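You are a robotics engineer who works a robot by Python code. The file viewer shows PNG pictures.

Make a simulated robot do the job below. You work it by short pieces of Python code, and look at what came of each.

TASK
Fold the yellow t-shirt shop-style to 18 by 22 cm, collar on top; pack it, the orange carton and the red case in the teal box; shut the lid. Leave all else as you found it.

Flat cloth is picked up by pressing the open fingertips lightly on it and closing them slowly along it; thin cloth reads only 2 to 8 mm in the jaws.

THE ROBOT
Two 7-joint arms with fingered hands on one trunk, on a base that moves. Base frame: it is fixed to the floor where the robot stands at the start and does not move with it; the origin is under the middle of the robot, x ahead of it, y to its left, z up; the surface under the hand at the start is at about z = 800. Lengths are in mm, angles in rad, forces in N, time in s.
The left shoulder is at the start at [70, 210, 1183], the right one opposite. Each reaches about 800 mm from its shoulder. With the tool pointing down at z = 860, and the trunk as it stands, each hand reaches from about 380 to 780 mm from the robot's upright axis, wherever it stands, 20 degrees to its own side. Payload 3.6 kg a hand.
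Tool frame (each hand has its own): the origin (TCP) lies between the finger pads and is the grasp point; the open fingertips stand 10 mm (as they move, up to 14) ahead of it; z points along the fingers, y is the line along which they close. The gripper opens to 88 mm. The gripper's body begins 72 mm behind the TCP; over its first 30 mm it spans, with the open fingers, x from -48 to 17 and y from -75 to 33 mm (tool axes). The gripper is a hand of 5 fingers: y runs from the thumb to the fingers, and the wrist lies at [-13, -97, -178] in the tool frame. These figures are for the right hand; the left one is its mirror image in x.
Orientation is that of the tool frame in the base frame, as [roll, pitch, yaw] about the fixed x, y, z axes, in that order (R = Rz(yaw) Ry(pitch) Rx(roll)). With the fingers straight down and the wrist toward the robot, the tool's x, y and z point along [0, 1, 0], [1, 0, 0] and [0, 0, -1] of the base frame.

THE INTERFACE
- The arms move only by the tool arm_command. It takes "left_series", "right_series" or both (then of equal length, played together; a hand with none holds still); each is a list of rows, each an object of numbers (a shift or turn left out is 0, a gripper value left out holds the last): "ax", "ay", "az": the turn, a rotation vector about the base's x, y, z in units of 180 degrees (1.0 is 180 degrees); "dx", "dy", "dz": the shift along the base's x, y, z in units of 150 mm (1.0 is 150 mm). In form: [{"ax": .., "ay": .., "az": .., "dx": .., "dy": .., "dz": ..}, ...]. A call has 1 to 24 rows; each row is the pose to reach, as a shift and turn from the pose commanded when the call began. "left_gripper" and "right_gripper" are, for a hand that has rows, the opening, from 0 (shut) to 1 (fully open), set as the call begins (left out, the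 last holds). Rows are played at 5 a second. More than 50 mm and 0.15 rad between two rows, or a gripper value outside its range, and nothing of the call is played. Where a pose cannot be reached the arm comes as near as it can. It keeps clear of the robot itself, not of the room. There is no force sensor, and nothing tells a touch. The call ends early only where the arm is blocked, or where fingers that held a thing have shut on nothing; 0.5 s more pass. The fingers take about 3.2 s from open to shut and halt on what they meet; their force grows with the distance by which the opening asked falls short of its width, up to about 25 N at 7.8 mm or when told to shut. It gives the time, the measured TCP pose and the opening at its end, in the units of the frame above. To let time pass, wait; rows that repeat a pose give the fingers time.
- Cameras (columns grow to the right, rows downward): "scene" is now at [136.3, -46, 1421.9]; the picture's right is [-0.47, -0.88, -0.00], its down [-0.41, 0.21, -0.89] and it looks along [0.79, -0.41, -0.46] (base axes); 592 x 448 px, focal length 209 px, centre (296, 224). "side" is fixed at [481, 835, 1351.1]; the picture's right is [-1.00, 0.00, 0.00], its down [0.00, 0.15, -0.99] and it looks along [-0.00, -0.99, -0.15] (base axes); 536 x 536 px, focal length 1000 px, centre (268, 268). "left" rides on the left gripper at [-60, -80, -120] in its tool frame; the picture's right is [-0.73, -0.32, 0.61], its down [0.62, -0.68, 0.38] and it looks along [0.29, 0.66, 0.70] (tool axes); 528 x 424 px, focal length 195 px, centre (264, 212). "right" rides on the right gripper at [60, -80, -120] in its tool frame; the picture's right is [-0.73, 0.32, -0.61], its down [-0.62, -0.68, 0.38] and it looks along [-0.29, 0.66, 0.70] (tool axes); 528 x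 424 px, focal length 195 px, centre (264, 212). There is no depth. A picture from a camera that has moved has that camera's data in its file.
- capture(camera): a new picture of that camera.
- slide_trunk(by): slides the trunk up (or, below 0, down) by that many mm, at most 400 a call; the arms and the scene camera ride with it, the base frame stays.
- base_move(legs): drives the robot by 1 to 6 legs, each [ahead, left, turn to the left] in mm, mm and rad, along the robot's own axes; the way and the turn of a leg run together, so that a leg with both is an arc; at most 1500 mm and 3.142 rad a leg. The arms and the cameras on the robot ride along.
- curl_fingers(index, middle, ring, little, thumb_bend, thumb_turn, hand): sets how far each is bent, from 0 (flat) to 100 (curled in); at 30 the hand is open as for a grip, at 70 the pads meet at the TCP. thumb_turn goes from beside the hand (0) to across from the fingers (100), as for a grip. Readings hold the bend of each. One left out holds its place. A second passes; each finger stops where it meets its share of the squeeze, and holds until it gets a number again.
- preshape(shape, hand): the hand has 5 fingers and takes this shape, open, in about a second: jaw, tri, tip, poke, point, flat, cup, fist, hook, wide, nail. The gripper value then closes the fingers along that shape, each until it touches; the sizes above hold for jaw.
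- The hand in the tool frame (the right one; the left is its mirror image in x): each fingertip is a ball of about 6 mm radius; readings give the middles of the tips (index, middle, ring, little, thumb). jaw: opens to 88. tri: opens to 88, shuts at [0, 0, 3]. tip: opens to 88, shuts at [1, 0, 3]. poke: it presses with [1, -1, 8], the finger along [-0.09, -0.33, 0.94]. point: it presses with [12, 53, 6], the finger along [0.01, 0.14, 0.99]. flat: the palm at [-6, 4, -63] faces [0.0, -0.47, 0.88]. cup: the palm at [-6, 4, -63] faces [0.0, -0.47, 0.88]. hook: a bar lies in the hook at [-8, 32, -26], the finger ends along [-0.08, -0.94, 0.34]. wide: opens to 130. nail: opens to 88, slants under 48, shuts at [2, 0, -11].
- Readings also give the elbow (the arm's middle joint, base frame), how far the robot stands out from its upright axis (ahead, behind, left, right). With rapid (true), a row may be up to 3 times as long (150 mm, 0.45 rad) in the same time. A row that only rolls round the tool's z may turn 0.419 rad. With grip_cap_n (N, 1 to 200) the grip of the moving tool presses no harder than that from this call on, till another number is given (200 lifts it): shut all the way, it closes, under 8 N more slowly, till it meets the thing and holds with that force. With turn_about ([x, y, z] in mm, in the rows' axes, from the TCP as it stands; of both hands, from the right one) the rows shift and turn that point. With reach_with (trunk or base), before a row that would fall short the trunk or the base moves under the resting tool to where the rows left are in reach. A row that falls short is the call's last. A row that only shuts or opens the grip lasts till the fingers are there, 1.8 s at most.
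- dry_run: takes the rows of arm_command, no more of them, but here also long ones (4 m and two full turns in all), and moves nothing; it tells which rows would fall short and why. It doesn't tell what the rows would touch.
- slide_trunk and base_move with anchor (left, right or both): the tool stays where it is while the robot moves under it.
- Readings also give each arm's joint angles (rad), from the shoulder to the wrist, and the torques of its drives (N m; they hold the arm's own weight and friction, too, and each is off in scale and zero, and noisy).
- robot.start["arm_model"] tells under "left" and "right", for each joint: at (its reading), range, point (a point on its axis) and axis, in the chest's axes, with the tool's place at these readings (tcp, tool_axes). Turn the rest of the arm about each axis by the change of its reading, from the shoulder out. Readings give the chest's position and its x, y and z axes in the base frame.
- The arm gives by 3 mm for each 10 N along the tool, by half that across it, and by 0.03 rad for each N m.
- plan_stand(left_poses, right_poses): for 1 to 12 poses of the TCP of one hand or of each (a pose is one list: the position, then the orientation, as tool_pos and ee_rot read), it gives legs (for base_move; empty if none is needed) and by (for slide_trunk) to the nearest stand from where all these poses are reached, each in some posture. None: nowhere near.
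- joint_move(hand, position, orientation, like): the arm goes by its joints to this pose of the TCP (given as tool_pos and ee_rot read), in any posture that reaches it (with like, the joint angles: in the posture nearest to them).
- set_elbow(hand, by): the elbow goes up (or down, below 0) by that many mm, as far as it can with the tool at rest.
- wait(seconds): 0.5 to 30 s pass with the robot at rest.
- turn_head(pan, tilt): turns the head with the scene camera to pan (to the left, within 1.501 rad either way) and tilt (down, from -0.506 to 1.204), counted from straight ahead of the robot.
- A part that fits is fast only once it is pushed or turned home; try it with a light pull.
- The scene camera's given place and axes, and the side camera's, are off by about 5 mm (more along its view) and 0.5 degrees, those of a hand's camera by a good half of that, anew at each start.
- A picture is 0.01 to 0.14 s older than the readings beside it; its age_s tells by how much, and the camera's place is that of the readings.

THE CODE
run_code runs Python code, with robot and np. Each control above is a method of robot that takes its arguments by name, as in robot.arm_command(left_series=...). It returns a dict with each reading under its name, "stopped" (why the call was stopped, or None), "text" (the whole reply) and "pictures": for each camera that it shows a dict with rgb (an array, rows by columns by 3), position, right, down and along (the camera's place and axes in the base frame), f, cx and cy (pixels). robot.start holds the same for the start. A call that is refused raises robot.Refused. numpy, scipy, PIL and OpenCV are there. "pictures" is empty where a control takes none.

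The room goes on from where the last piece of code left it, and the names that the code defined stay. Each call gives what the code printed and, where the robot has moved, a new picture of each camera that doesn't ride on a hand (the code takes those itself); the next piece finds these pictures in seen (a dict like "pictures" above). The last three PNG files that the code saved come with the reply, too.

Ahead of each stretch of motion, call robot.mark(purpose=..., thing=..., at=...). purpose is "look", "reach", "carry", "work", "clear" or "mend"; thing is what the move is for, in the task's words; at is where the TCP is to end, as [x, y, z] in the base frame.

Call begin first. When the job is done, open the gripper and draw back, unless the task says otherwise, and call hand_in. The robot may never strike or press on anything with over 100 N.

Request:
begin()

```text
The code runs in /workdir/runs/start0.
time: 0.0
left_tool_pos: [549.6, -11.4, 1179.0]
left_ee_rot: [-3.14, -0.002, 1.569]
left_opening: 87.7
left_shape: jaw
left_bend: [30.0, 30.0, 30.0, 30.0, 30.0, 97.0]
left_fingertips: [[-4.7, 49.0, 2.3], [9.4, 49.8, 4.0], [22.2, 50.5, -0.6], [35.8, 48.4, -15.6], [0.1, -50.9, 1.6]]
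left_joint angles: [2.3, 0.236, -1.965, 1.553, 1.665, -1.197, 1.283]
left_joint torques: [14.52, 2.35, 4.57, -4.34, -0.42, 0.11, 0.25]
left_elbow: [305.0, 256.0, 1378.0]
right_tool_pos: [342.0, -411.5, 1274.6]
right_ee_rot: [-3.14, 0.0, 1.571]
right_opening: 87.7
right_shape: jaw
right_bend: [30.0, 30.0, 30.0, 30.0, 30.0, 97.0]
right_fingertips: [[5.3, 48.6, 1.0], [-9.6, 49.4, 2.8], [-22.2, 49.1, -0.4], [-35.8, 48.0, -15.9], [-0.3, -50.1, 0.8]]
right_joint angles: [0.668, 2.318, -0.216, 1.946, 2.25, -1.187, 0.143]
right_joint torques: [1.0, 6.94, 4.61, -3.46, -0.06, 0.53, 0.01]
right_elbow: [-34.0, -440.0, 1361.0]
trunk travel left (down, up): [-719.0, 221.0]
robot x, y, heading: [0.6, 2.9, -0.002]
stands out: [610.0, 270.0, 320.0, 510.0]
chest position: [2.1, -1.6, 1182.9]
chest axes: [[1.0, 0.0, -0.0018], [0.0, 1.0, 0.0013], [0.0018, -0.0013, 1.0]]
head pan, tilt: [-0.485, 0.475]
at 0 s; pictures: scene, side
```

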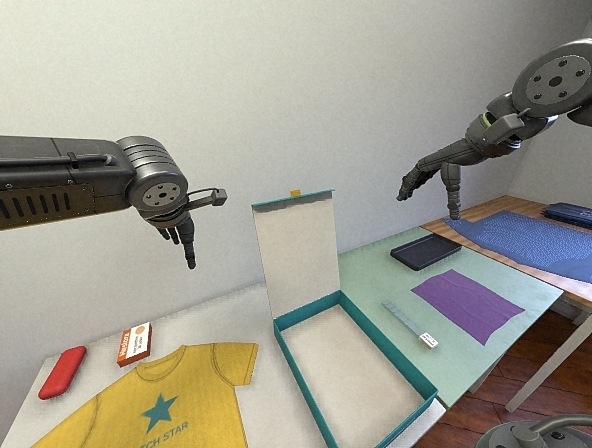

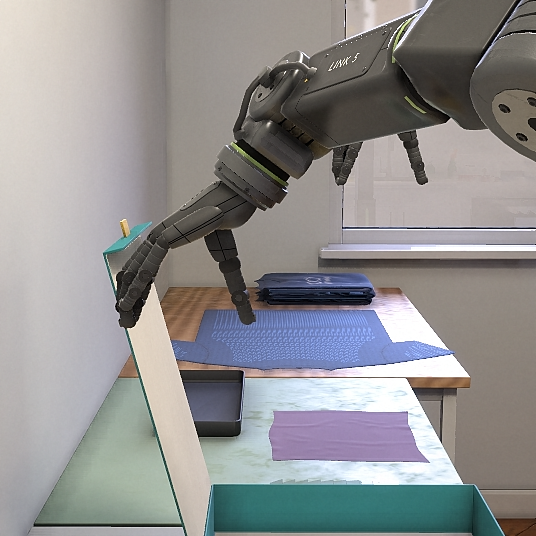

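```python
import numpy as np, os
from PIL import Image
print(robot.start.keys())
print(robot.start['arm_model'])
def save(p,name,scale=2):
    im=Image.fromarray(np.asarray(p['rgb']).astype(np.uint8))
    im=im.resize((im.width*scale,im.height*scale),Image.LANCZOS); im.save(name)
def info(p):
    return {k:(np.round(v,4).tolist() if k!='rgb' else None) for k,v in p.items() if k!='rgb' and not isinstance(v,str)}
for c in ['left','right']:
    r=robot.capture(camera=c)
    p=r['pictures'][c]; print(c,info(p)); save(p,c+'.png')
    globals()['p0_'+c]=p
p0_scene=robot.start['pictures']['scene']; print(info(p0_scene)); save(p0_scene,'scene.png')
p0_side=robot.start['pictures']['side']
print(os.getcwd())
```

```text
dict_keys(['stopped', 'text', 'time', 'left_tool_pos', 'left_ee_rot', 'left_opening', 'left_shape', 'left_bend', 'left_fingertips', 'left_joint angles', 'left_joint torques', 'left_elbow', 'right_tool_pos', 'right_ee_rot', 'right_opening', 'right_shape', 'right_bend', 'right_fingertips', 'right_joint angles', 'right_joint torques', 'right_elbow', 'trunk travel left (down, up)', 'robot x, y, heading', 'stands out', 'chest position', 'chest axes', 'head pan, tilt', 'pictures', 'arm_model'])
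{'left': {'at': [2.29982, 0.2351, -1.96594, 1.55317, 1.6647, -1.19799, 1.28299], 'range': [[-1.15192, 2.96706], [-0.40143, 2.56563], [-2.56563, 2.56563], [0.03491, 2.51327], [-2.86234, 2.86234], [-1.41372, 1.41372], [-3.00197, 3.00197]], 'point': [[67.9, 144.0, 0.1], [67.9, 211.9, 0.0], [134.5, 233.4, 59.7], [302.2, 257.5, 194.9], [363.1, 181.5, 201.7], [448.2, 4.5, 175.9], [481.3, 4.5, 132.0]], 'axis': [[0.0, -1.0, 0.0013], [-0.6675, 0.001, 0.7446], [-0.7241, -0.2338, -0.6489], [0.5493, 0.3734, -0.7475], [-0.4297, 0.8935, 0.1305], [-0.765, -0.2834, -0.5783], [-0.6033, 0.001, 0.7975]], 'slides': [False, False, False, False, False, False, False], 'tcp': [545.4, -8.3, -1.8], 'tool_axes': [[0.0009, 1.0, -0.0006], [1.0, -0.0009, 0.0019], [0.0019, -0.0006, -1.0]]}, 'right': {'at': [0.66933, 2.31762, -0.21694, 1.94657, 2.24955, -1.18665, 0.14329], 'range': [[-1.15192, 2.96706], [-0.40143, 2.56563], [-2.56563, 2.56563], [0.03491, 2.51327], [-2.86234, 2.86234], [-1.41372, 1.41372], [-3.00197, 3.00197]], 'point': [[67.9, -140.8, 0.5], [67.9, -208.7, 0.5], [29.0, -276.2, 49.6], [-36.6, -437.8, 178.1], [50.5, -446.8, 221.5], [240.1, -420.3, 271.8], [273.3, -420.4, 228.0]], 'axis': [[0.0, -1.0, 0.0013], [-0.7832, -0.0008, -0.6218], [-0.4224, -0.7331, 0.533], [-0.277, 0.6644, 0.6942], [0.9578, 0.1336, 0.2544], [0.1146, -0.9895, 0.0882], [0.6034, -0.0012, -0.7975]], 'slides': [False, False, False, False, False, False, False], 'tcp': [337.3, -408.0, 94.2], 'tool_axes': [[-0.0007, 1.0, -0.0021], [1.0, 0.0007, 0.0019], [0.0019, -0.0021, -1.0]]}}
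left {'position': [469.4, -72.3, 1298.8], 'right': [-0.3254, -0.7245, -0.6076], 'down': [-0.6821, 0.6249, -0.3798], 'along': [0.6549, 0.2909, -0.6975], 'f': 195.4, 'cx': 264.0, 'cy': 212.0, 'age_s': 0.041}
right {'position': [261.9, -352.5, 1394.4], 'right': [0.3252, -0.7262, 0.6058], 'down': [-0.6819, -0.6238, -0.3818], 'along': [0.6552, -0.2889, -0.6981], 'f': 195.4, 'cx': 264.0, 'cy': 212.0, 'age_s': 0.02}
{'position': [136.3, -46.0, 1421.9], 'right': [-0.4658, -0.8849, -0.0004], 'down': [-0.4056, 0.2138, -0.8887], 'along': [0.7865, -0.4138, -0.4585], 'f': 209.4, 'cx': 296.0, 'cy': 224.0, 'age_s': 0.042}
/workdir/runs/start0
at 0 s; pictures: left.png, right.png, scene.png
```

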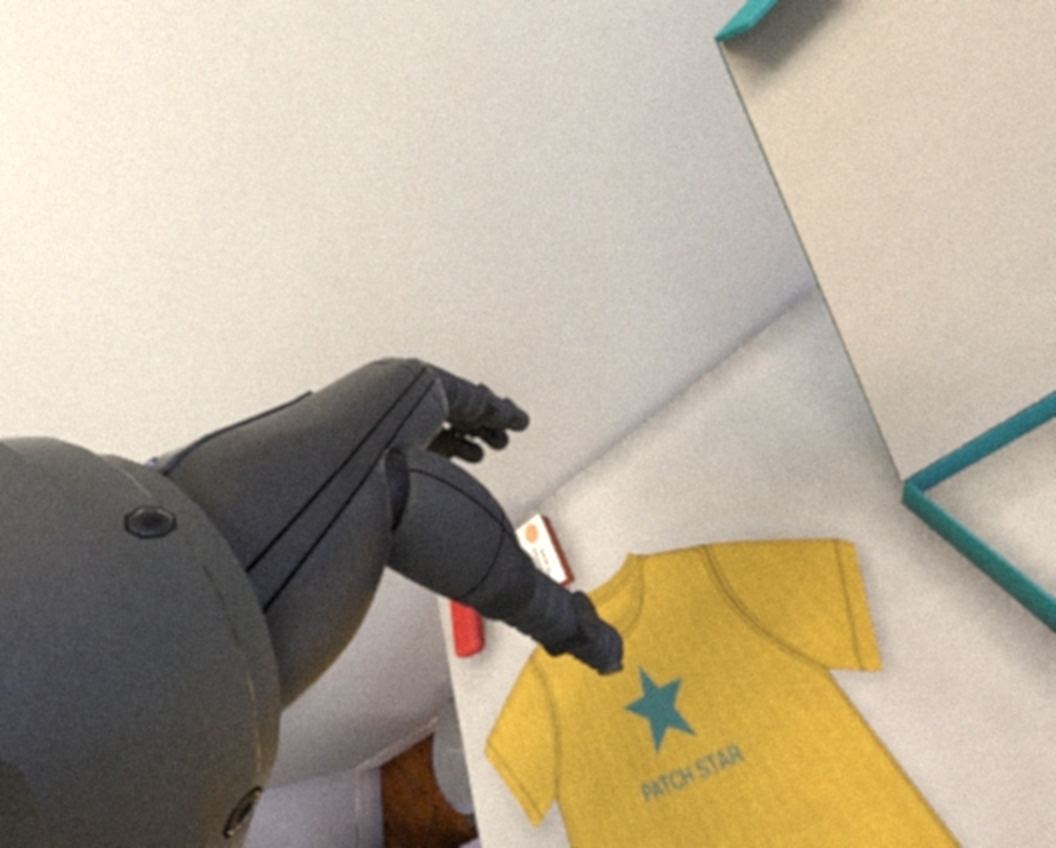

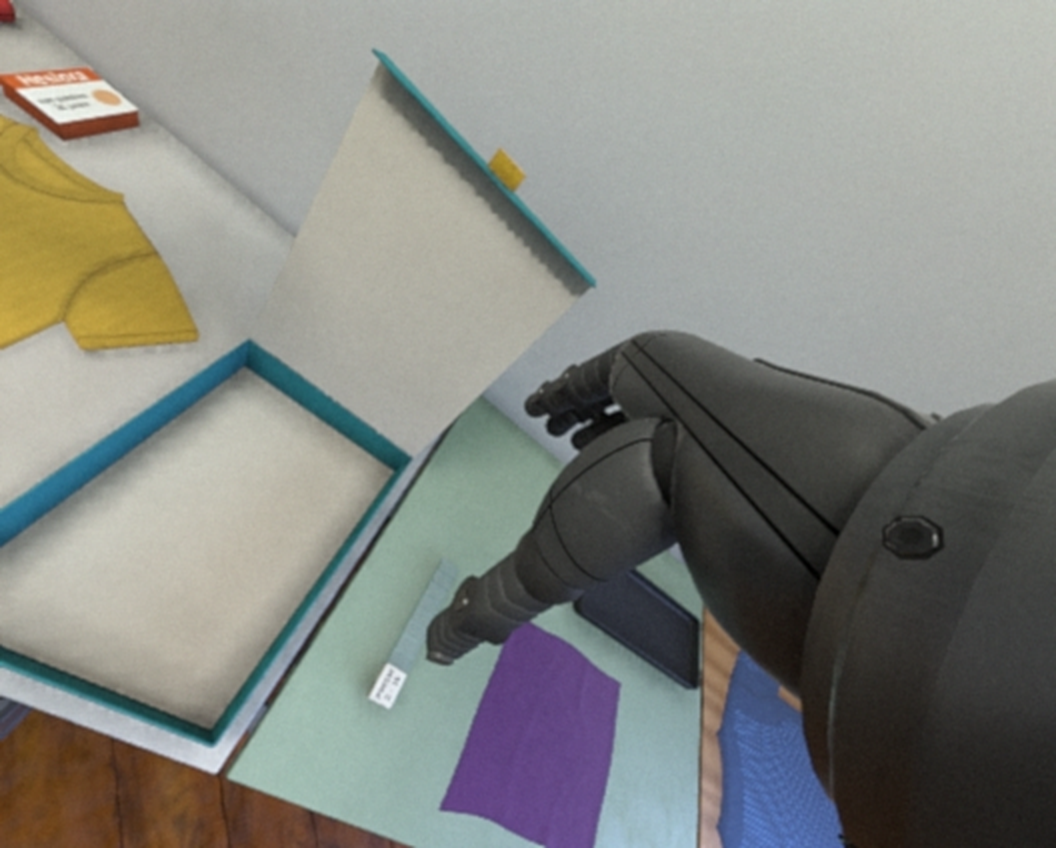

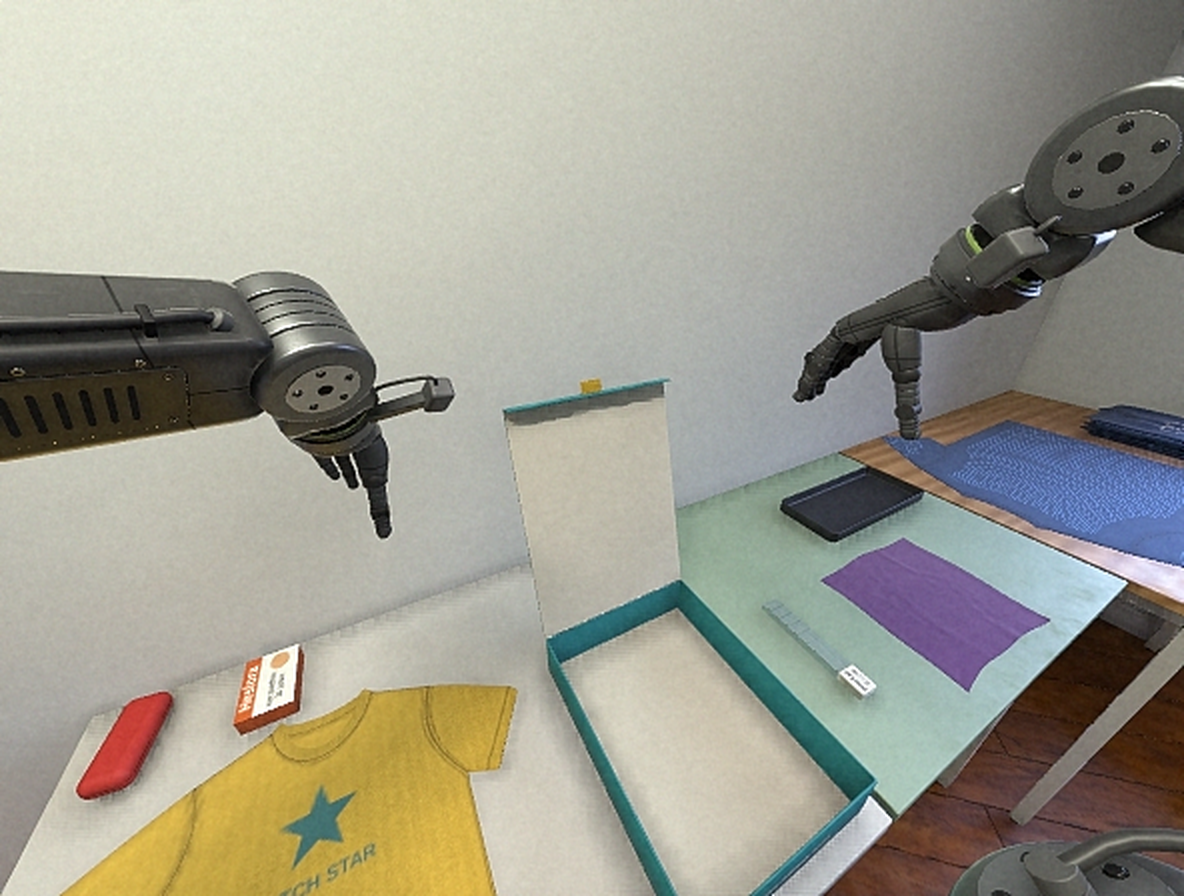

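```python
robot.mark(purpose="look",thing="yellow t-shirt",at=[549.6,-11.4,1179.0])
r=robot.turn_head(pan=0.1,tilt=1.0)
print(r['text'])
p1=r['pictures']['scene']; print(info(p1)); save(p1,'scene.png',3)
```

```text
time: 1.4
left_tool_pos: [549.1, -11.8, 1179.3]
left_ee_rot: [-3.138, -0.004, 1.569]
left_opening: 87.7
left_shape: jaw
left_bend: [30.0, 30.0, 30.0, 30.0, 30.0, 97.0]
left_fingertips: [[-4.7, 49.0, 2.3], [9.4, 49.8, 4.0], [22.2, 50.5, -0.6], [35.8, 48.4, -15.6], [0.1, -50.9, 1.6]]
left_joint angles: [2.3, 0.234, -1.965, 1.552, 1.667, -1.201, 1.283]
left_joint torques: [14.23, 2.27, 4.53, -4.34, -0.42, 0.1, 0.23]
left_elbow: [305.0, 255.0, 1378.0]
right_tool_pos: [342.0, -411.0, 1274.8]
right_ee_rot: [-3.14, -0.002, 1.571]
right_opening: 87.7
right_shape: jaw
right_bend: [30.0, 30.0, 30.0, 30.0, 30.0, 97.0]
right_fingertips: [[5.3, 48.6, 1.0], [-9.6, 49.4, 2.8], [-22.2, 49.1, -0.4], [-35.8, 48.0, -15.9], [-0.3, -50.1, 0.8]]
right_joint angles: [0.668, 2.318, -0.215, 1.946, 2.251, -1.187, 0.145]
right_joint torques: [0.94, 6.75, 4.76, -3.68, -0.05, 0.52, 0.04]
right_elbow: [-34.0, -440.0, 1361.0]
trunk travel left (down, up): [-719.0, 221.0]
robot x, y, heading: [0.6, 2.9, -0.002]
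stands out: [610.0, 270.0, 320.0, 510.0]
chest position: [2.1, -1.6, 1182.9]
chest axes: [[1.0, 0.0, -0.0018], [0.0, 1.0, 0.0013], [0.0018, -0.0013, 1.0]]
head pan, tilt: [0.099, 0.998]
Traceback (most recent call last):
  File "code2", line 5, in <module>
    p1=r['pictures']['scene']; print(info(p1)); save(p1,'scene.png',3)
       ~~~~~~~~~~~~~^^^^^^^^^
KeyError: 'scene'
at 1 s; pictures: scene, side
```

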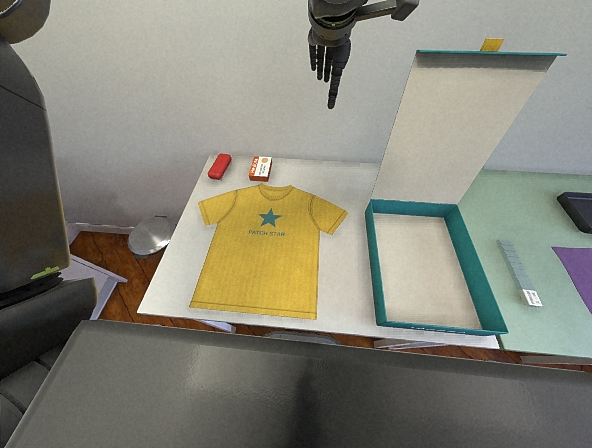

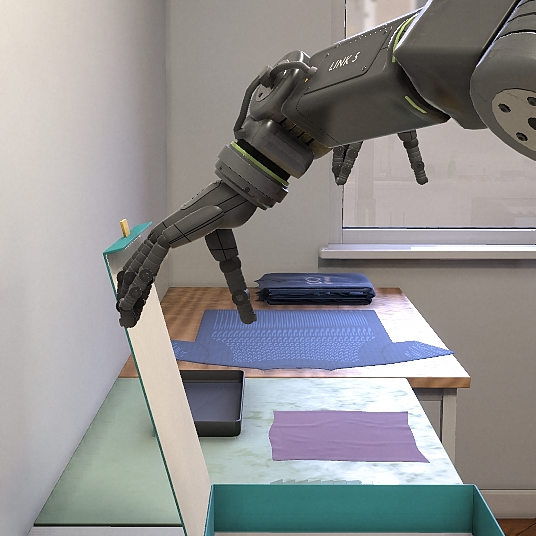

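```python
p1=seen['scene']; print(info(p1))
def crop(p,box,name,scale=5,grid=None):
    from PIL import ImageDraw
    im=Image.fromarray(np.asarray(p['rgb']).astype(np.uint8)).crop(box)
    im=im.resize((im.width*scale,im.height*scale),Image.BICUBIC)
    if grid:
        d=ImageDraw.Draw(im)
        for u in range((box[0]//grid+1)*grid,box[2],grid):
            d.line([((u+.5-box[0])*scale,0),((u+.5-box[0])*scale,8)],fill=(255,0,0)); d.text(((u-box[0])*scale,10),str(u),fill=(255,0,0))
        for v in range((box[1]//grid+1)*grid,box[3],grid):
            d.line([(0,(v+.5-box[1])*scale),(8,(v+.5-box[1])*scale)],fill=(255,0,0)); d.text((10,(v-box[1])*scale),str(v),fill=(255,0,0))
    im.save(name)
def ray(p,u,v):
    d=np.array(p['along'])+np.array(p['right'])*(u-p['cx'])/p['f']+np.array(p['down'])*(v-p['cy'])/p['f']
    return np.array(p['position'],float),d/np.linalg.norm(d)
def onz(p,u,v,z=800):
    o,d=ray(p,u,v); return o+d*(z-o[2])/d[2]
def proj(p,X):
    X=np.asarray(X,float)-np.array(p['position']); z=X@np.array(p['along'])
    return np.stack([p['cx']+p['f']*(X@np.array(p['right']))/z,p['cy']+p['f']*(X@np.array(p['down']))/z],-1)
def tri(*obs):
    A=np.zeros((3,3));b=np.zeros(3);L=[]
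    for p,u,v in obs:
        o,d=ray(p,u,v);M=np.eye(3)-np.outer(d,d);A+=M;b+=M@o;L.append((o,M))
    X=np.linalg.solve(A,b); return X.round(1),[round(float(np.linalg.norm(M@(X-o))),1) for o,M in L]
import cv2
def ortho(p,name=None,x=(200,900),y=(-550,500),z=800,s=1.0,grid=50):
    xs=np.arange(x[1],x[0],-1/s); ys=np.arange(y[1],y[0],-1/s)
    Y,X=np.meshgrid(ys,xs); P=np.stack([X,Y,np.full_like(X,z)],-1)
    uv=proj(p,P).astype(np.float32)
    depth=(P-np.array(p['position']))@np.array(p['along'])
    uv[depth<=0]=-100
    im=cv2.remap(np.asarray(p['rgb']).astype(np.uint8),uv[...,0]-0.5,uv[...,1]-0.5,cv2.INTER_CUBIC)
    raw=im.copy()
    if grid:
        ov=im.copy()
        for gx in range(int(np.ceil(x[0]/grid))*grid,x[1]+1,grid):
            r=int(round((x[1]-gx)*s)); cv2.line(ov,(0,r),(im.shape[1],r),(0,0,255),1)
        for gy in range(int(np.ceil(y[0]/grid))*grid,y[1]+1,grid):
            c=int(round((y[1]-gy)*s)); cv2.line(ov,(c,0),(c,im.shape[0]),(0,0,255),1)
        im=cv2.addWeighted(ov,0.25,im,0.75,0)
        for gx in range(int(np.ceil(x[0]/grid))*grid,x[1]+1,grid):
            r=int(round((x[1]-gx)*s)); cv2.putText(im,str(gx),(2,r-2),0,0.4,(255,0,0),1)
        for gy in range(int(np.ceil(y[0]/grid))*grid,y[1]+1,grid):
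            c=int(round((y[1]-gy)*s)); cv2.putText(im,str(gy),(c+2,12),0,0.4,(255,0,0),1)
    if name: Image.fromarray(im).save(name)
    return raw
crop(p1,(130,140,370,340),'a.png',5,20)
crop(p1,(350,25,580,350),'b.png',4,20)
ortho(p1,'o.png',s=1.3)
```

```text
{'position': [123.8, 5.3, 1377.3], 'right': [0.0989, -0.9951, -0.0015], 'down': [-0.8378, -0.0825, -0.5396], 'along': [0.5369, 0.0547, -0.8419], 'f': 209.4, 'cx': 296.0, 'cy': 224.0, 'age_s': 0.033}
at 1 s; pictures: a.png, b.png, o.png
```

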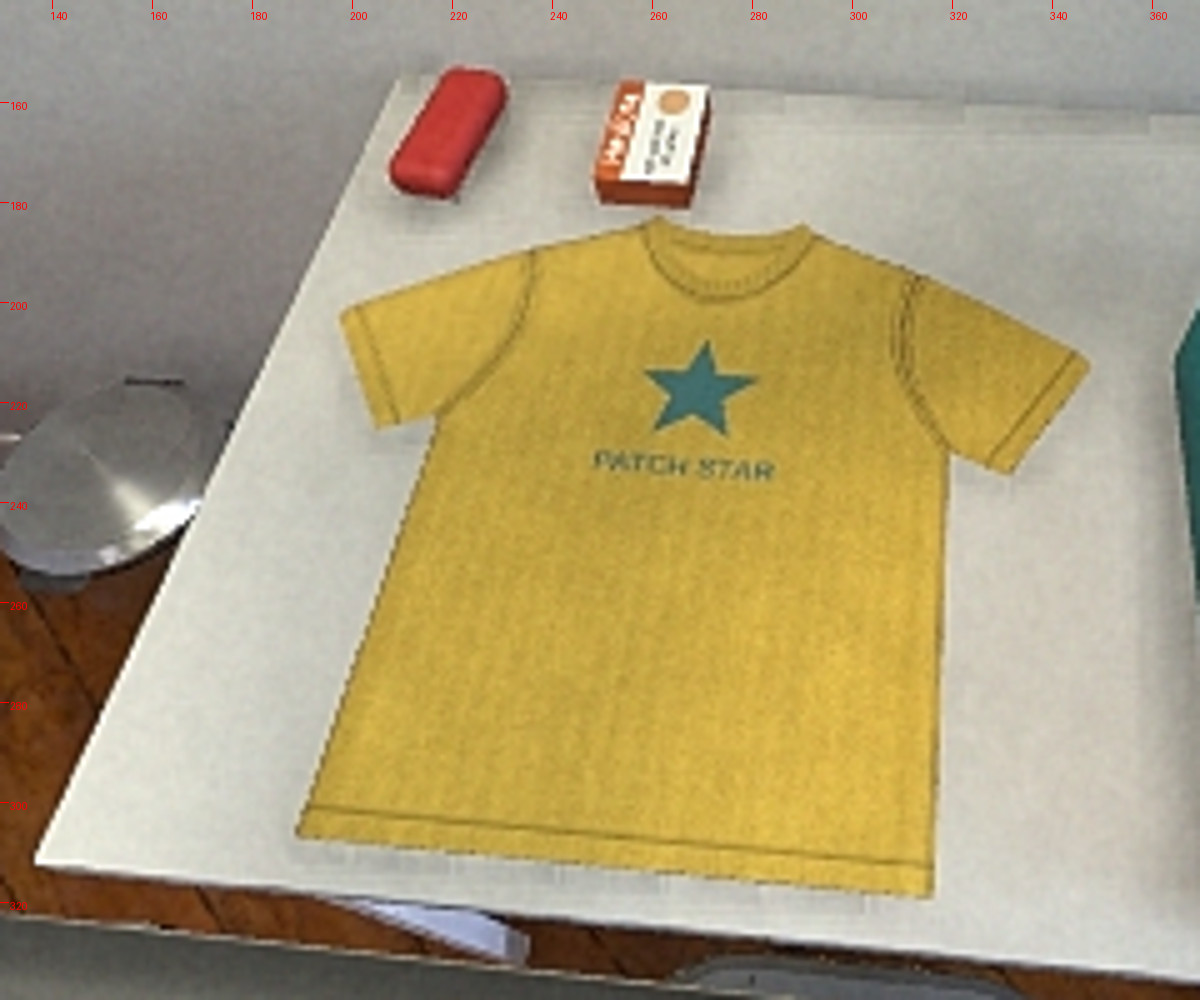

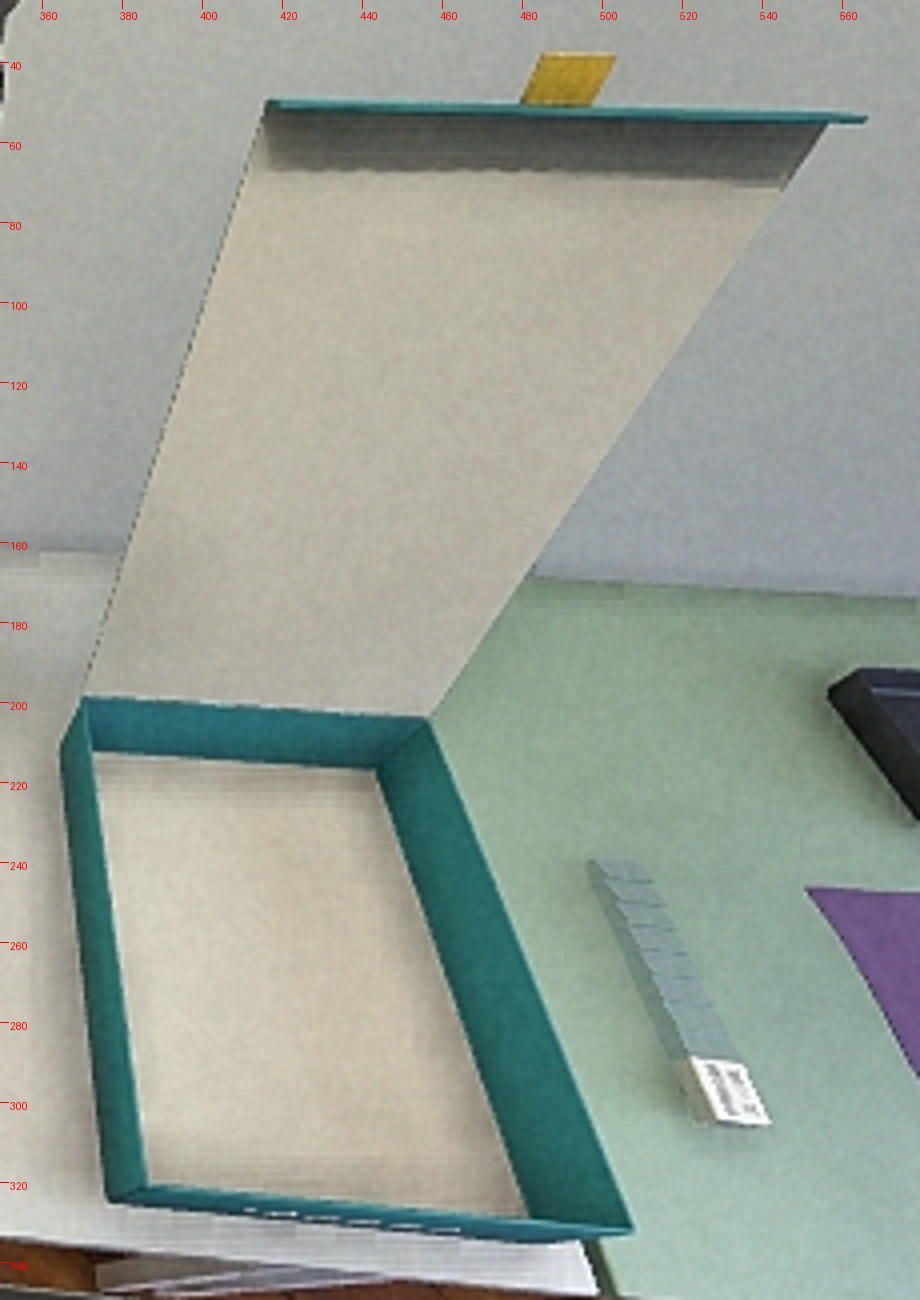

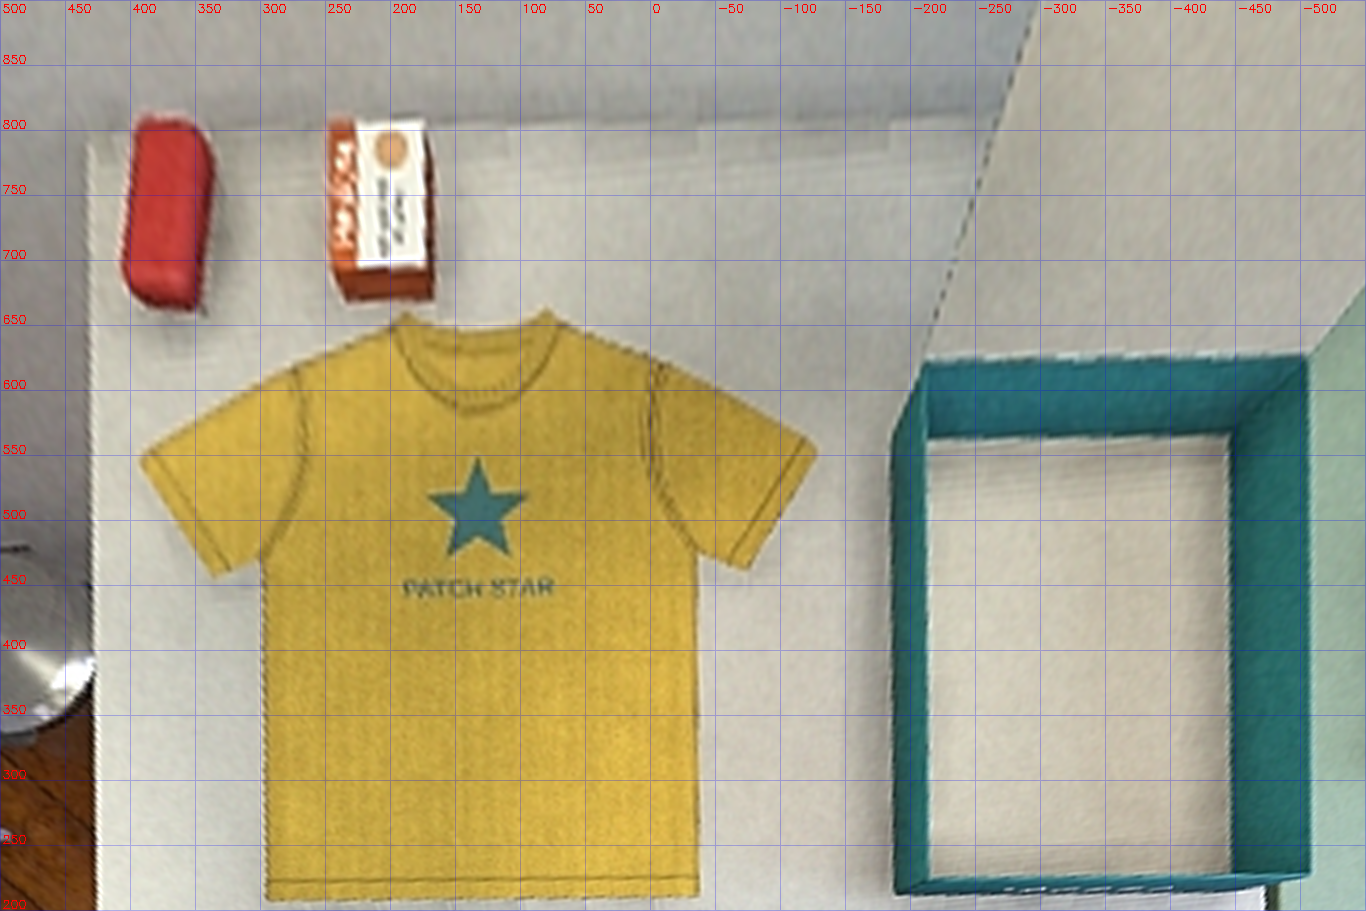

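```python
A=ortho(p1,None,x=(350,700),y=(-150,400),s=1.2,grid=0)
B=ortho(p0_left,None,x=(350,700),y=(-150,400),s=1.2,grid=0)
C=ortho(p0_scene,None,x=(350,700),y=(-150,400),s=1.2,grid=0)
D=ortho(p0_right,None,x=(350,700),y=(-150,400),s=1.2,grid=0)
Image.fromarray(np.vstack([np.hstack([A,B]),np.hstack([C,D])])).save('o.png')
# features
print('star top',tri((p1,271.2,207.5),(p0_left,319.8,333.5),(p0_scene,161,392.5)))
print('sleeve R tip',tri((p1,347.8,213),(p0_left,427,271),(p0_scene,259,343.5),(p0_right,99.5,170)))
print('sleeve R low',tri((p1,331.5,234.8),(p0_left,441,335.5),(p0_scene,250,385),(p0_right,42,175)))
print('armpit R',tri((p1,319.5,230.5),(p0_left,415,335),(p0_scene,235,386),(p0_right,32,161)))
print('box back left top',tri((p1,371,198.7),(p0_left,452.5,240.5),(p0_scene,273.5,319),(p0_right,124.5,170)))
print('box back right top',tri((p1,457,204),(p0_scene,340.5,290),(p0_right,206,229.5),(p0_side,211,484.5)))
print('box front right top',tri((p1,508.5,332.5),(p0_scene,438,391),(p0_right,106.5,372.5),(p0_side,476,484.5)))
print('lid top left',tri((p1,416,50.5),(p0_scene,251.5,205.5),(p0_right,187,25)))
print('lid top right',tri((p1,566.5,54.5),(p0_scene,334.5,189.5),(p0_right,298,142),(p0_side,150,222)))
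print('tab',tri((p1,494.5,38),(p0_scene,295.5,190),(p0_right,256,81),(p0_side,123,220)))
crop(p0_side,(80,190,220,330),'a.png',6,20)
```

```text
star top (array([527.1, 126.1, 826.9]), [3.7, 2.9, 6.4])
sleeve R tip (array([ 531. , -122.4,  826.2]), [2.5, 5.7, 7.3, 2.5])
sleeve R low (array([444. , -68.9, 823.6]), [4.1, 6.6, 7.7, 2.0])
armpit R (array([457.9, -34.4, 822.8]), [2.8, 5.0, 7.4, 2.4])
box back left top (array([ 541.3, -176.5,  889. ]), [4.3, 7.4, 6.7, 4.2])
box back right top (array([ 552.5, -433.3,  874.5]), [8.9, 8.2, 9.0, 6.5])
box front right top (array([ 206.8, -432.3,  876.7]), [8.7, 6.4, 5.9, 8.1])
lid top left (array([ 621.9, -171.5, 1222.1]), [4.0, 3.3, 1.8])
lid top right (array([ 627.2, -430.5, 1221.6]), [3.2, 5.6, 4.9, 4.2])
tab (array([ 641.9, -302.9, 1236.1]), [3.9, 6.8, 5.9, 4.2])
at 1 s; pictures: o.png, a.png
```

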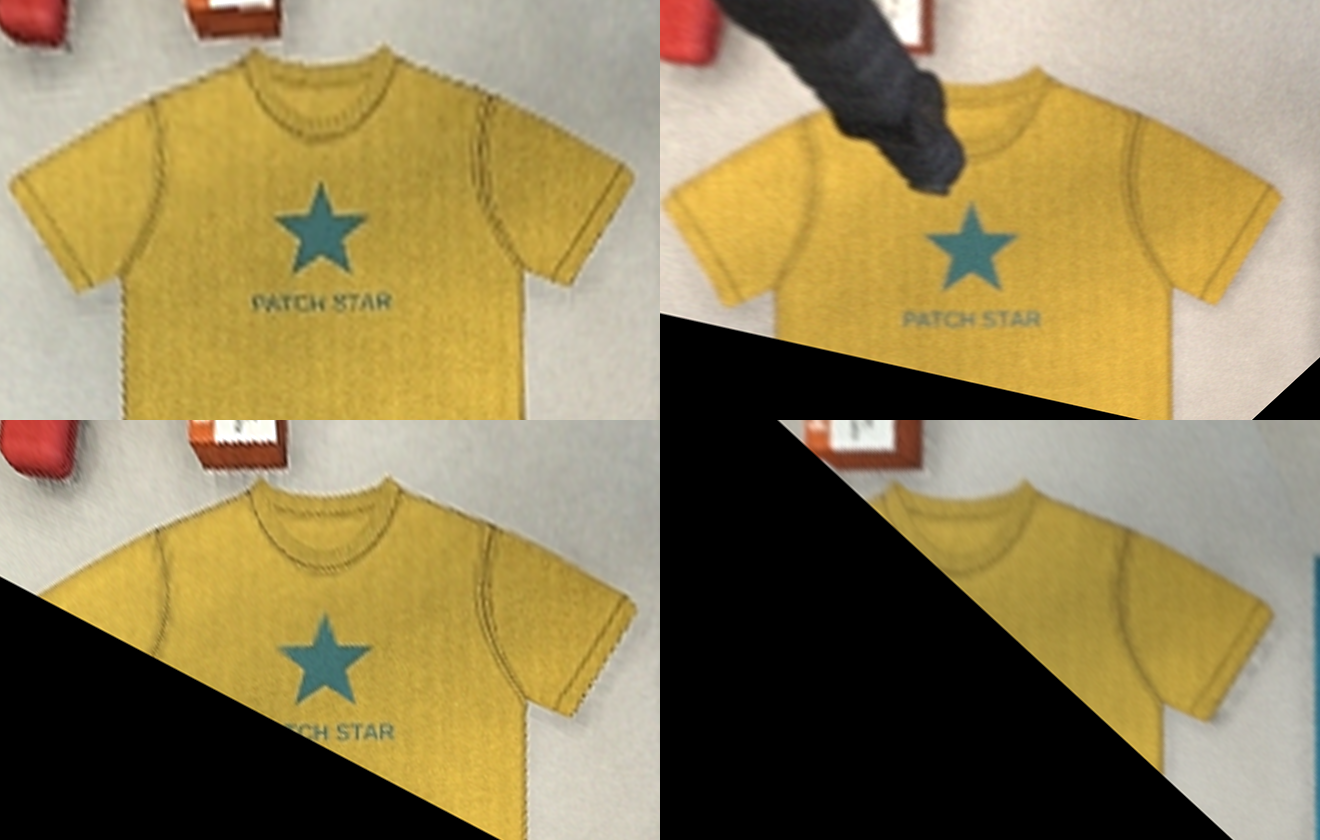

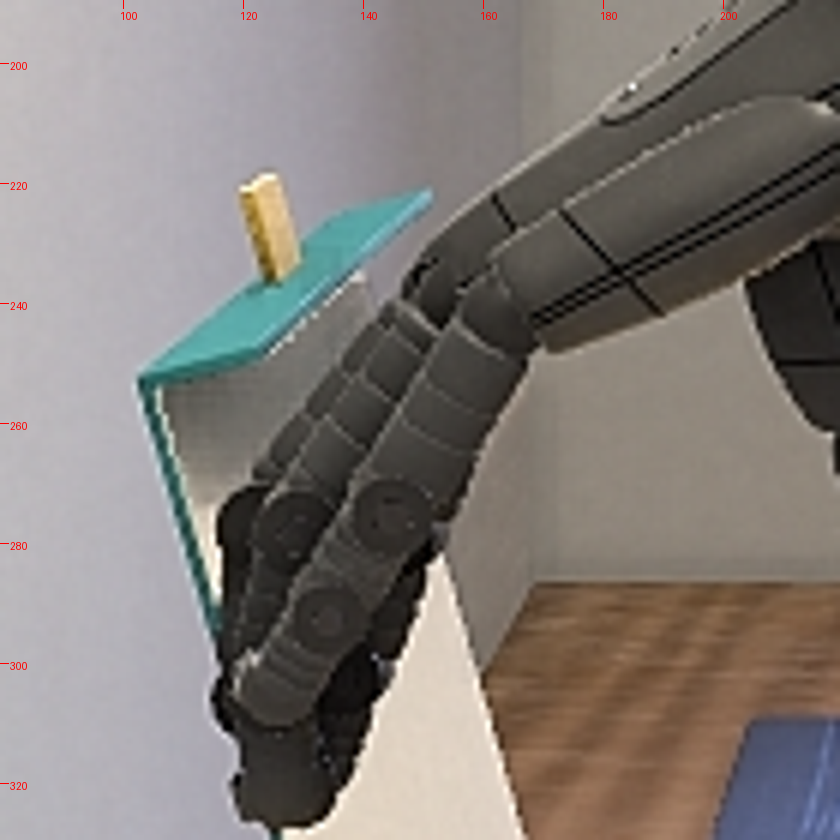

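```python
from scipy.spatial.transform import Rotation as Rot, Slerp
from scipy.optimize import least_squares
AM=robot.start['arm_model']
R0=np.array([[0,1,0],[1,0,0],[0,0,-1.]]).T
def Rz(a): return Rot.from_euler('z',a,degrees=True).as_matrix()
def Rx(a): return Rot.from_euler('x',a,degrees=True).as_matrix()
def Ry(a): return Rot.from_euler('y',a,degrees=True).as_matrix()
def ori(psi=0,rx=0,ry=0): return Ry(ry)@Rx(rx)@Rz(psi)@R0
def fk(h,q):
    m=AM[h]; R=np.eye(3); t=np.zeros(3); pts=[]
    for i in range(7):
        a=np.array(m['axis'][i]); a=a/np.linalg.norm(a); p=np.array(m['point'][i])
        pts.append(R@p+t)
        Ri=Rot.from_rotvec(a*(q[i]-m['at'][i])).as_matrix()
        t=t+R@(p-Ri@p); R=R@Ri
    return R@np.array(m['tcp'])+t, R@np.array(m['tool_axes']).T, np.array(pts)
def ik(h,P,R,q0,w=0.5):
    lo,hi=np.array(AM[h]['range']).T
    def f(q):
        p,Rr,_=fk(h,q)
        return np.r_[p-P,200*Rot.from_matrix(Rr@R.T).as_rotvec(),w*(q-q0)]
    s=least_squares(f,np.clip(q0,lo+.06,hi-.06),bounds=(lo+.05,hi-.05),max_nfev=60)
    return s.x,np.linalg.norm(s.fun[:6])
state=dict(robot.start)
def meas(h,r=None):
    r=r or state
    return np.array(r[h+'_tool_pos'],float),Rot.from_euler('xyz',r[h+'_ee_rot']).as_matrix()
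state=r
def rows_for(P0,Rs0,poses):
    out=[]
    for P,R in poses:
        d=(np.asarray(P,float)-P0)/150; a=Rot.from_matrix(R@Rs0.T).as_rotvec()/np.pi
        out.append(dict(dx=float(d[0]),dy=float(d[1]),dz=float(d[2]),ax=float(a[0]),ay=float(a[1]),az=float(a[2])))
    return out
def emul(poses,xb,yb,hd,dz=0):
    return [(Rz(-hd)@(np.array(P,float)-[xb,yb,dz]),Rz(-hd)@R) for P,R in poses]
def dry(L=None,Rr=None):
    kw={}
    if L: kw['left_series']=rows_for(*meas('left'),L)
    if Rr: kw['right_series']=rows_for(*meas('right'),Rr)
    try: return robot.dry_run(**kw)['text']
    except robot.Refused as e: return 'REFUSED '+str(e)
Ls=[([530,-85,920],ori(-75)),([530,-85,810],ori(-75)),([530,-85,1050],ori(-75,-15)),([530,-85,1300],ori(-75,-40)),([530,60,1120],ori(-75,-20)),([530,200,930],ori(-75)),([530,80,820],ori(-75))]
Rs=[([235,0,920],ori(75)),([235,0,810],ori(75)),([235,-85,980],ori(75,15)),([235,-85,1225],ori(75,40)),([235,60,1045],ori(75,20)),([235,200,860],ori(75)),([235,150,820],ori(75))]
for st in [(-100,0,0),(-100,50,0),(-100,100,-15),(-130,150,-25)]:
    print(st, dry(emul(Ls,*st),emul(Rs,*st)))
print(onz(p1,125,281,0),onz(p1,125,281,450),onz(p1,233,330,0),onz(p1,300,333,300),onz(p1,137,312,810),onz(p1,376,345,0))
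```

```text
(-100, 0, 0) left hand would fall short: row 2 (row 2: the arm is stretched; short by 36.0 mm and 0.0 rad; another posture of the arm reaches the last pose; with reach_with the robot looks for a place from which the rows are in reach)
right hand would fall short: row 1, 2, 3, 5, 6, 7 (row 1: joint 4 at its end (1 is at the shoulder); short by 308.0 mm and 0.733 rad; another posture of the arm reaches the last pose; with reach_with the robot looks for a place from which the rows are in reach)
left fingertips at the last pose, as now bent (base frame): [[637.0, 33.0, 819.0], [651.0, 36.0, 818.0], [664.0, 39.0, 820.0], [677.0, 45.0, 836.0], [616.0, 130.0, 819.0]]
right fingertips at the last pose, as now bent (base frame): [[341.0, 199.0, 819.0], [355.0, 197.0, 818.0], [369.0, 193.0, 821.0], [381.0, 188.0, 837.0], [321.0, 103.0, 820.0]]
(-100, 50, 0) left hand would fall short: row 1, 2, 3 (row 1: the arm is stretched; short by 5.0 mm and 0.017 rad; another posture of the arm reaches the last pose; with reach_with the robot looks for a place from which the rows are in reach)
right hand would fall short: row 1, 2, 3, 6, 7 (row 1: joint 4 at its end (1 is at the shoulder); short by 265.0 mm and 0.681 rad; another posture of the arm reaches the last pose; with reach_with the robot looks for a place from which the rows are in reach)
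left fingertips at the last pose, as now bent (base frame): [[637.0, -17.0, 819.0], [651.0, -14.0, 818.0], [664.0, -11.0, 820.0], [677.0, -5.0, 836.0], [616.0, 80.0, 819.0]]
right fingertips at the last pose, as now bent (base frame): [[341.0, 149.0, 819.0], [355.0, 147.0, 818.0], [369.0, 143.0, 821.0], [381.0, 138.0, 837.0], [321.0, 53.0, 820.0]]
(-100, 100, -15) right hand would fall short: row 1, 2, 3, 4, 6, 7 (row 1: joint 1, 2 at its end (1 is at the shoulder); short by 17.0 mm and 0.052 rad; another posture of the arm reaches the last pose; with reach_with the robot looks for a place from which the rows are in reach)
left fingertips at the last pose, as now bent (base frame): [[633.0, 100.0, 819.0], [646.0, 106.0, 818.0], [658.0, 114.0, 820.0], [668.0, 122.0, 836.0], [588.0, 189.0, 819.0]]
right fingertips at the last pose, as now bent (base frame): [[304.0, 185.0, 819.0], [318.0, 186.0, 818.0], [332.0, 186.0, 821.0], [345.0, 184.0, 837.0], [309.0, 86.0, 820.0]]
(-130, 150, -25) left hand would fall short: row 2 (row 2: the arm is stretched; short by 23.0 mm and 0.0 rad; another posture of the arm reaches the last pose; with reach_with the robot looks for a place from which the rows are in reach)
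right hand would fall short: row 1, 2, 3, 4, 5, 6, 7 (row 1: joint 1, 2 at its end (1 is at the shoulder); short by 51.0 mm and 0.157 rad; another posture of the arm reaches the last pose; with reach_with the robot looks for a place from which the rows are in reach)
left fingertips at the last pose, as now bent (base frame): [[655.0, 176.0, 819.0], [666.0, 185.0, 818.0], [677.0, 194.0, 820.0], [685.0, 204.0, 836.0], [595.0, 255.0, 819.0]]
right fingertips at the last pose, as now bent (base frame): [[316.0, 202.0, 819.0], [330.0, 206.0, 818.0], [343.0, 208.0, 821.0], [356.0, 209.0, 837.0], [338.0, 106.0, 820.0]]
[ 441.89513668 1183.58703615    0.        ] [337.96512034 798.60978626 450.        ] [226.41644165 391.2351086    0.        ] [222.32310809  -1.65875758 300.        ] [182.1068462 417.4768316 810.       ] [ 231.86779929 -439.94088755    0.        ]
at 1 s; pictures: scene, side
```

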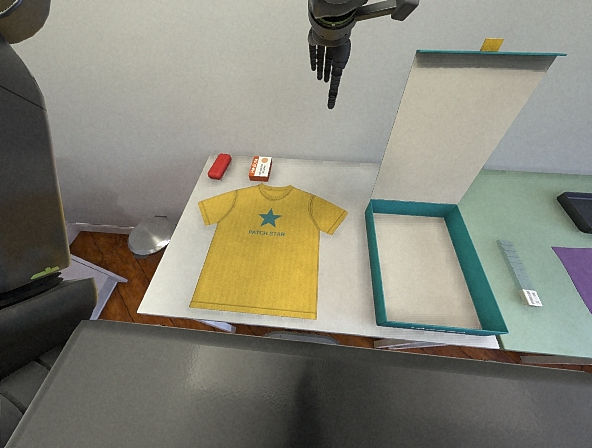

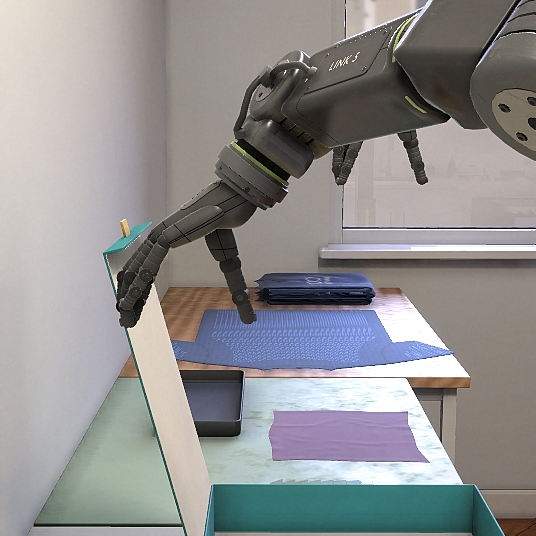

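```python
CH=np.array([2.1,-1.6,1182.9])
lo,hi=np.array(AM['left']['range']).T
def ikm(h,P,R,q0):
    mid=(lo+hi)/2; half=(hi-lo)/2
    def f(q):
        p,Rr,_=fk(h,q)
        return np.r_[p-P,200*Rot.from_matrix(Rr@R.T).as_rotvec(),3*((q-mid)/half)**3]
    s=least_squares(f,np.clip(q0,lo+.06,hi-.06),bounds=(lo+.03,hi-.03),max_nfev=40)
    return s.x,np.linalg.norm(s.fun[:6])
def track(h,poses,q0,show=True):
    q=np.array(q0,float); out=[]
    for P,R in poses:
        q,e=ikm(h,P-CH,R,q); pts=fk(h,q)[2]+CH; out.append(q)
        if show: print(h[0],np.round(P),'err %.1f'%e,'q',q.round(2),'mar %.2f'%np.minimum(q-lo,hi-q).min(),'elb',pts[3].round(),'wr',pts[5].round())
    return out
qn=[1.2,0.6,-0.9,1.5,1.0,-0.6,0.5]
for st in [(-80,0,0,0),(-80,0,0,-80),(-100,100,-15,-50)]:
    print(st)
    track('left',emul(Ls,*st),qn); track('right',emul(Rs,*st),qn)
```

```text
(-80, 0, 0, 0)
l [610. -85. 920.] err 0.0 q [ 1.36  0.05 -1.46  0.84  1.72 -0.96 -0.65] mar 0.45 elb [ 372.  197. 1122.] wr [ 597.   12. 1098.]
l [610. -85. 810.] err 0.2 q [ 1.15 -0.13 -1.29  0.45  1.63 -0.9  -0.98] mar 0.27 elb [ 348.  144. 1068.] wr [597.  12. 988.]
l [ 610.  -85. 1050.] err 0.0 q [ 1.47  0.2  -1.32  1.02  1.9  -0.97 -0.62] mar 0.44 elb [ 376.  242. 1160.] wr [ 597.   55. 1197.]
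l [ 610.  -85. 1300.] err 0.1 q [ 1.69  0.15 -0.97  0.83  2.1  -1.08 -0.59] mar 0.33 elb [ 373.  231. 1235.] wr [ 597.  104. 1374.]
l [ 610.   60. 1120.] err 0.1 q [ 1.56  0.55 -1.3   1.16  2.17 -1.12 -0.77] mar 0.30 elb [ 346.  347. 1187.] wr [ 597.  212. 1254.]
l [610. 200. 930.] err 0.0 q [ 1.4   0.7  -1.51  1.11  2.03 -1.1  -1.07] mar 0.31 elb [ 320.  385. 1141.] wr [ 597.  297. 1108.]
l [610.  80. 820.] err 0.0 q [ 1.13  0.39 -1.35  0.94  1.76 -0.95 -0.99] mar 0.46 elb [ 340.  300. 1065.] wr [597. 177. 998.]
r [315.   0. 920.] err 0.1 q [ 1.36  0.71 -1.72  2.4   0.95 -0.91  0.52] mar 0.12 elb [ 316. -388. 1128.] wr [ 302.  -97. 1098.]
r [315.   0. 810.] err 0.0 q [ 0.88  0.7  -1.58  2.2   0.71 -0.89  0.27] mar 0.32 elb [ 265. -385. 1021.] wr [302. -97. 988.]
r [315. -85. 980.] err 6.7 q [ 0.85  1.2  -1.04  2.48  1.52 -0.78 -0.17] mar 0.03 elb [ 181. -487. 1105.] wr [ 311. -226. 1125.]
r [ 315.  -85. 1225.] err 0.1 q [ 0.92  1.11 -0.32  2.42  2.12 -0.89 -0.01] mar 0.10 elb [ 202. -482. 1119.] wr [ 302. -273. 1299.]
r [ 315.   60. 1045.] err 0.1 q [ 1.44  0.69 -1.46  2.44  1.08 -0.76  0.64] mar 0.07 elb [ 324. -382. 1153.] wr [ 302.  -92. 1179.]
r [315. 200. 860.] err 0.0 q [ 1.22  0.   -1.75  1.81  0.79 -0.95  0.68] mar 0.40 elb [ 356. -182. 1073.] wr [ 302.  103. 1038.]
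r [315. 150. 820.] err 0.0 q [ 1.07  0.17 -1.73  1.89  0.68 -0.94  0.59] mar 0.47 elb [ 337. -235. 1032.] wr [302.  53. 998.]
(-80, 0, 0, -80)
l [ 610.  -85. 1000.] err 0.0 q [ 1.53  0.08 -1.52  0.91  1.84 -1.03 -0.58] mar 0.39 elb [ 378.  206. 1174.] wr [ 597.   12. 1178.]
l [610. -85. 890.] err 0.0 q [ 1.3   0.03 -1.43  0.78  1.69 -0.94 -0.71] mar 0.43 elb [ 367.  189. 1104.] wr [ 597.   12. 1068.]
l [ 610.  -85. 1130.] err 0.0 q [ 1.64  0.17 -1.35  0.96  2.01 -1.06 -0.58] mar 0.36 elb [ 376.  235. 1211.] wr [ 597.   55. 1277.]
l [ 610.  -85. 1380.] err 1.4 q [ 1.95 -0.08 -0.85  0.28  2.08 -1.29 -0.72] mar 0.12 elb [ 345.  165. 1314.] wr [ 595.  104. 1453.]
l [ 610.   60. 1200.] err 0.1 q [ 1.74  0.5  -1.36  1.04  2.27 -1.21 -0.73] mar 0.20 elb [ 348.  332. 1238.] wr [ 597.  212. 1334.]
l [ 610.  200. 1010.] err 0.1 q [ 1.6   0.72 -1.62  1.15  2.13 -1.17 -1.  ] mar 0.24 elb [ 320.  391. 1190.] wr [ 597.  297. 1188.]
l [610.  80. 900.] err 0.0 q [ 1.31  0.48 -1.46  1.11  1.84 -0.99 -0.84] mar 0.43 elb [ 347.  325. 1114.] wr [ 597.  177. 1078.]
r [ 315.    0. 1000.] err 0.1 q [ 1.68  0.71 -1.7   2.45  1.25 -0.89  0.56] mar 0.07 elb [ 321. -387. 1208.] wr [ 302.  -97. 1178.]
r [315.   0. 890.] err 0.1 q [ 1.23  0.71 -1.7   2.36  0.87 -0.92  0.47] mar 0.16 elb [ 306. -388. 1097.] wr [ 302.  -97. 1068.]
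r [ 315.  -85. 1060.] err 10.7 q [ 1.21  1.2  -1.08  2.48  1.78 -0.88 -0.09] mar 0.03 elb [ 201. -487. 1150.] wr [ 317. -225. 1208.]
r [ 315.  -85. 1305.] err 0.0 q [ 1.36  1.07 -0.51  2.25  2.21 -0.96  0.12] mar 0.26 elb [ 232. -472. 1176.] wr [ 302. -273. 1379.]
r [ 315.   60. 1125.] err 0.1 q [ 1.71  0.68 -1.4   2.4   1.4  -0.75  0.64] mar 0.11 elb [ 323. -382. 1225.] wr [ 302.  -92. 1259.]
r [315. 200. 940.] err 0.0 q [ 1.53 -0.02 -1.75  1.9   1.02 -0.92  0.81] mar 0.38 elb [ 376. -176. 1166.] wr [ 302.  103. 1118.]
r [315. 150. 900.] err 0.0 q [ 1.4   0.15 -1.79  2.02  0.87 -0.92  0.78] mar 0.49 elb [ 372. -227. 1126.] wr [ 302.   53. 1078.]
(-100, 100, -15, -50)
l [656. -16. 970.] err 0.0 q [ 1.46  0.18 -1.47  0.87  1.7  -0.97 -0.44] mar 0.45 elb [ 376.  237. 1153.] wr [ 619.   75. 1148.]
l [656. -16. 860.] err 0.0 q [ 1.23  0.08 -1.33  0.67  1.56 -0.88 -0.63] mar 0.49 elb [ 363.  208. 1087.] wr [ 619.   75. 1038.]
l [ 656.  -16. 1100.] err 0.0 q [ 1.57  0.31 -1.33  1.02  1.83 -0.96 -0.41] mar 0.46 elb [ 371.  278. 1190.] wr [ 608.  116. 1247.]
l [ 656.  -16. 1350.] err 0.1 q [ 1.8   0.21 -0.98  0.73  1.99 -1.05 -0.47] mar 0.36 elb [ 363.  252. 1269.] wr [ 595.  163. 1424.]
l [ 619.  124. 1170.] err 0.0 q [ 1.66  0.72 -1.31  1.28  2.07 -1.05 -0.51] mar 0.36 elb [ 318.  391. 1212.] wr [ 567.  268. 1304.]
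l [583. 260. 980.] err 0.0 q [ 1.48  0.96 -1.51  1.39  1.94 -1.04 -0.74] mar 0.38 elb [ 269.  445. 1166.] wr [ 545.  350. 1158.]
l [614. 144. 870.] err 0.0 q [ 1.2   0.63 -1.37  1.21  1.66 -0.89 -0.62] mar 0.53 elb [ 319.  367. 1092.] wr [ 576.  234. 1048.]
r [349. -10. 970.] err 0.0 q [ 1.51  0.74 -1.63  2.25  1.52 -0.87 -0.08] mar 0.27 elb [ 316. -395. 1166.] wr [ 362. -107. 1148.]
r [349. -10. 860.] err 0.0 q [ 1.12  0.71 -1.59  2.12  1.23 -0.85 -0.18] mar 0.39 elb [ 296. -389. 1075.] wr [ 362. -107. 1038.]
r [ 371.  -92. 1030.] err 0.0 q [ 1.3   1.1  -1.28  2.19  2.04 -0.94 -0.63] mar 0.32 elb [ 231. -471. 1148.] wr [ 395. -230. 1177.]
r [ 371.  -92. 1275.] err 0.0 q [ 1.31  0.93 -0.65  1.96  2.43 -1.13 -0.37] mar 0.28 elb [ 266. -446. 1156.] wr [ 408. -277. 1349.]
r [ 334.   48. 1095.] err 0.0 q [ 1.48  0.7  -1.31  2.24  1.77 -0.79 -0.04] mar 0.27 elb [ 323. -386. 1169.] wr [ 361. -102. 1229.]
r [298. 183. 910.] err 0.0 q [ 1.37  0.05 -1.72  1.91  1.09 -0.88  0.4 ] mar 0.45 elb [ 371. -198. 1120.] wr [ 310.   86. 1088.]
r [311. 135. 870.] err 0.0 q [ 1.24  0.22 -1.72  1.97  1.02 -0.87  0.28] mar 0.54 elb [ 357. -251. 1080.] wr [ 323.   38. 1048.]
at 1 s; pictures: none, as the robot has not moved
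```

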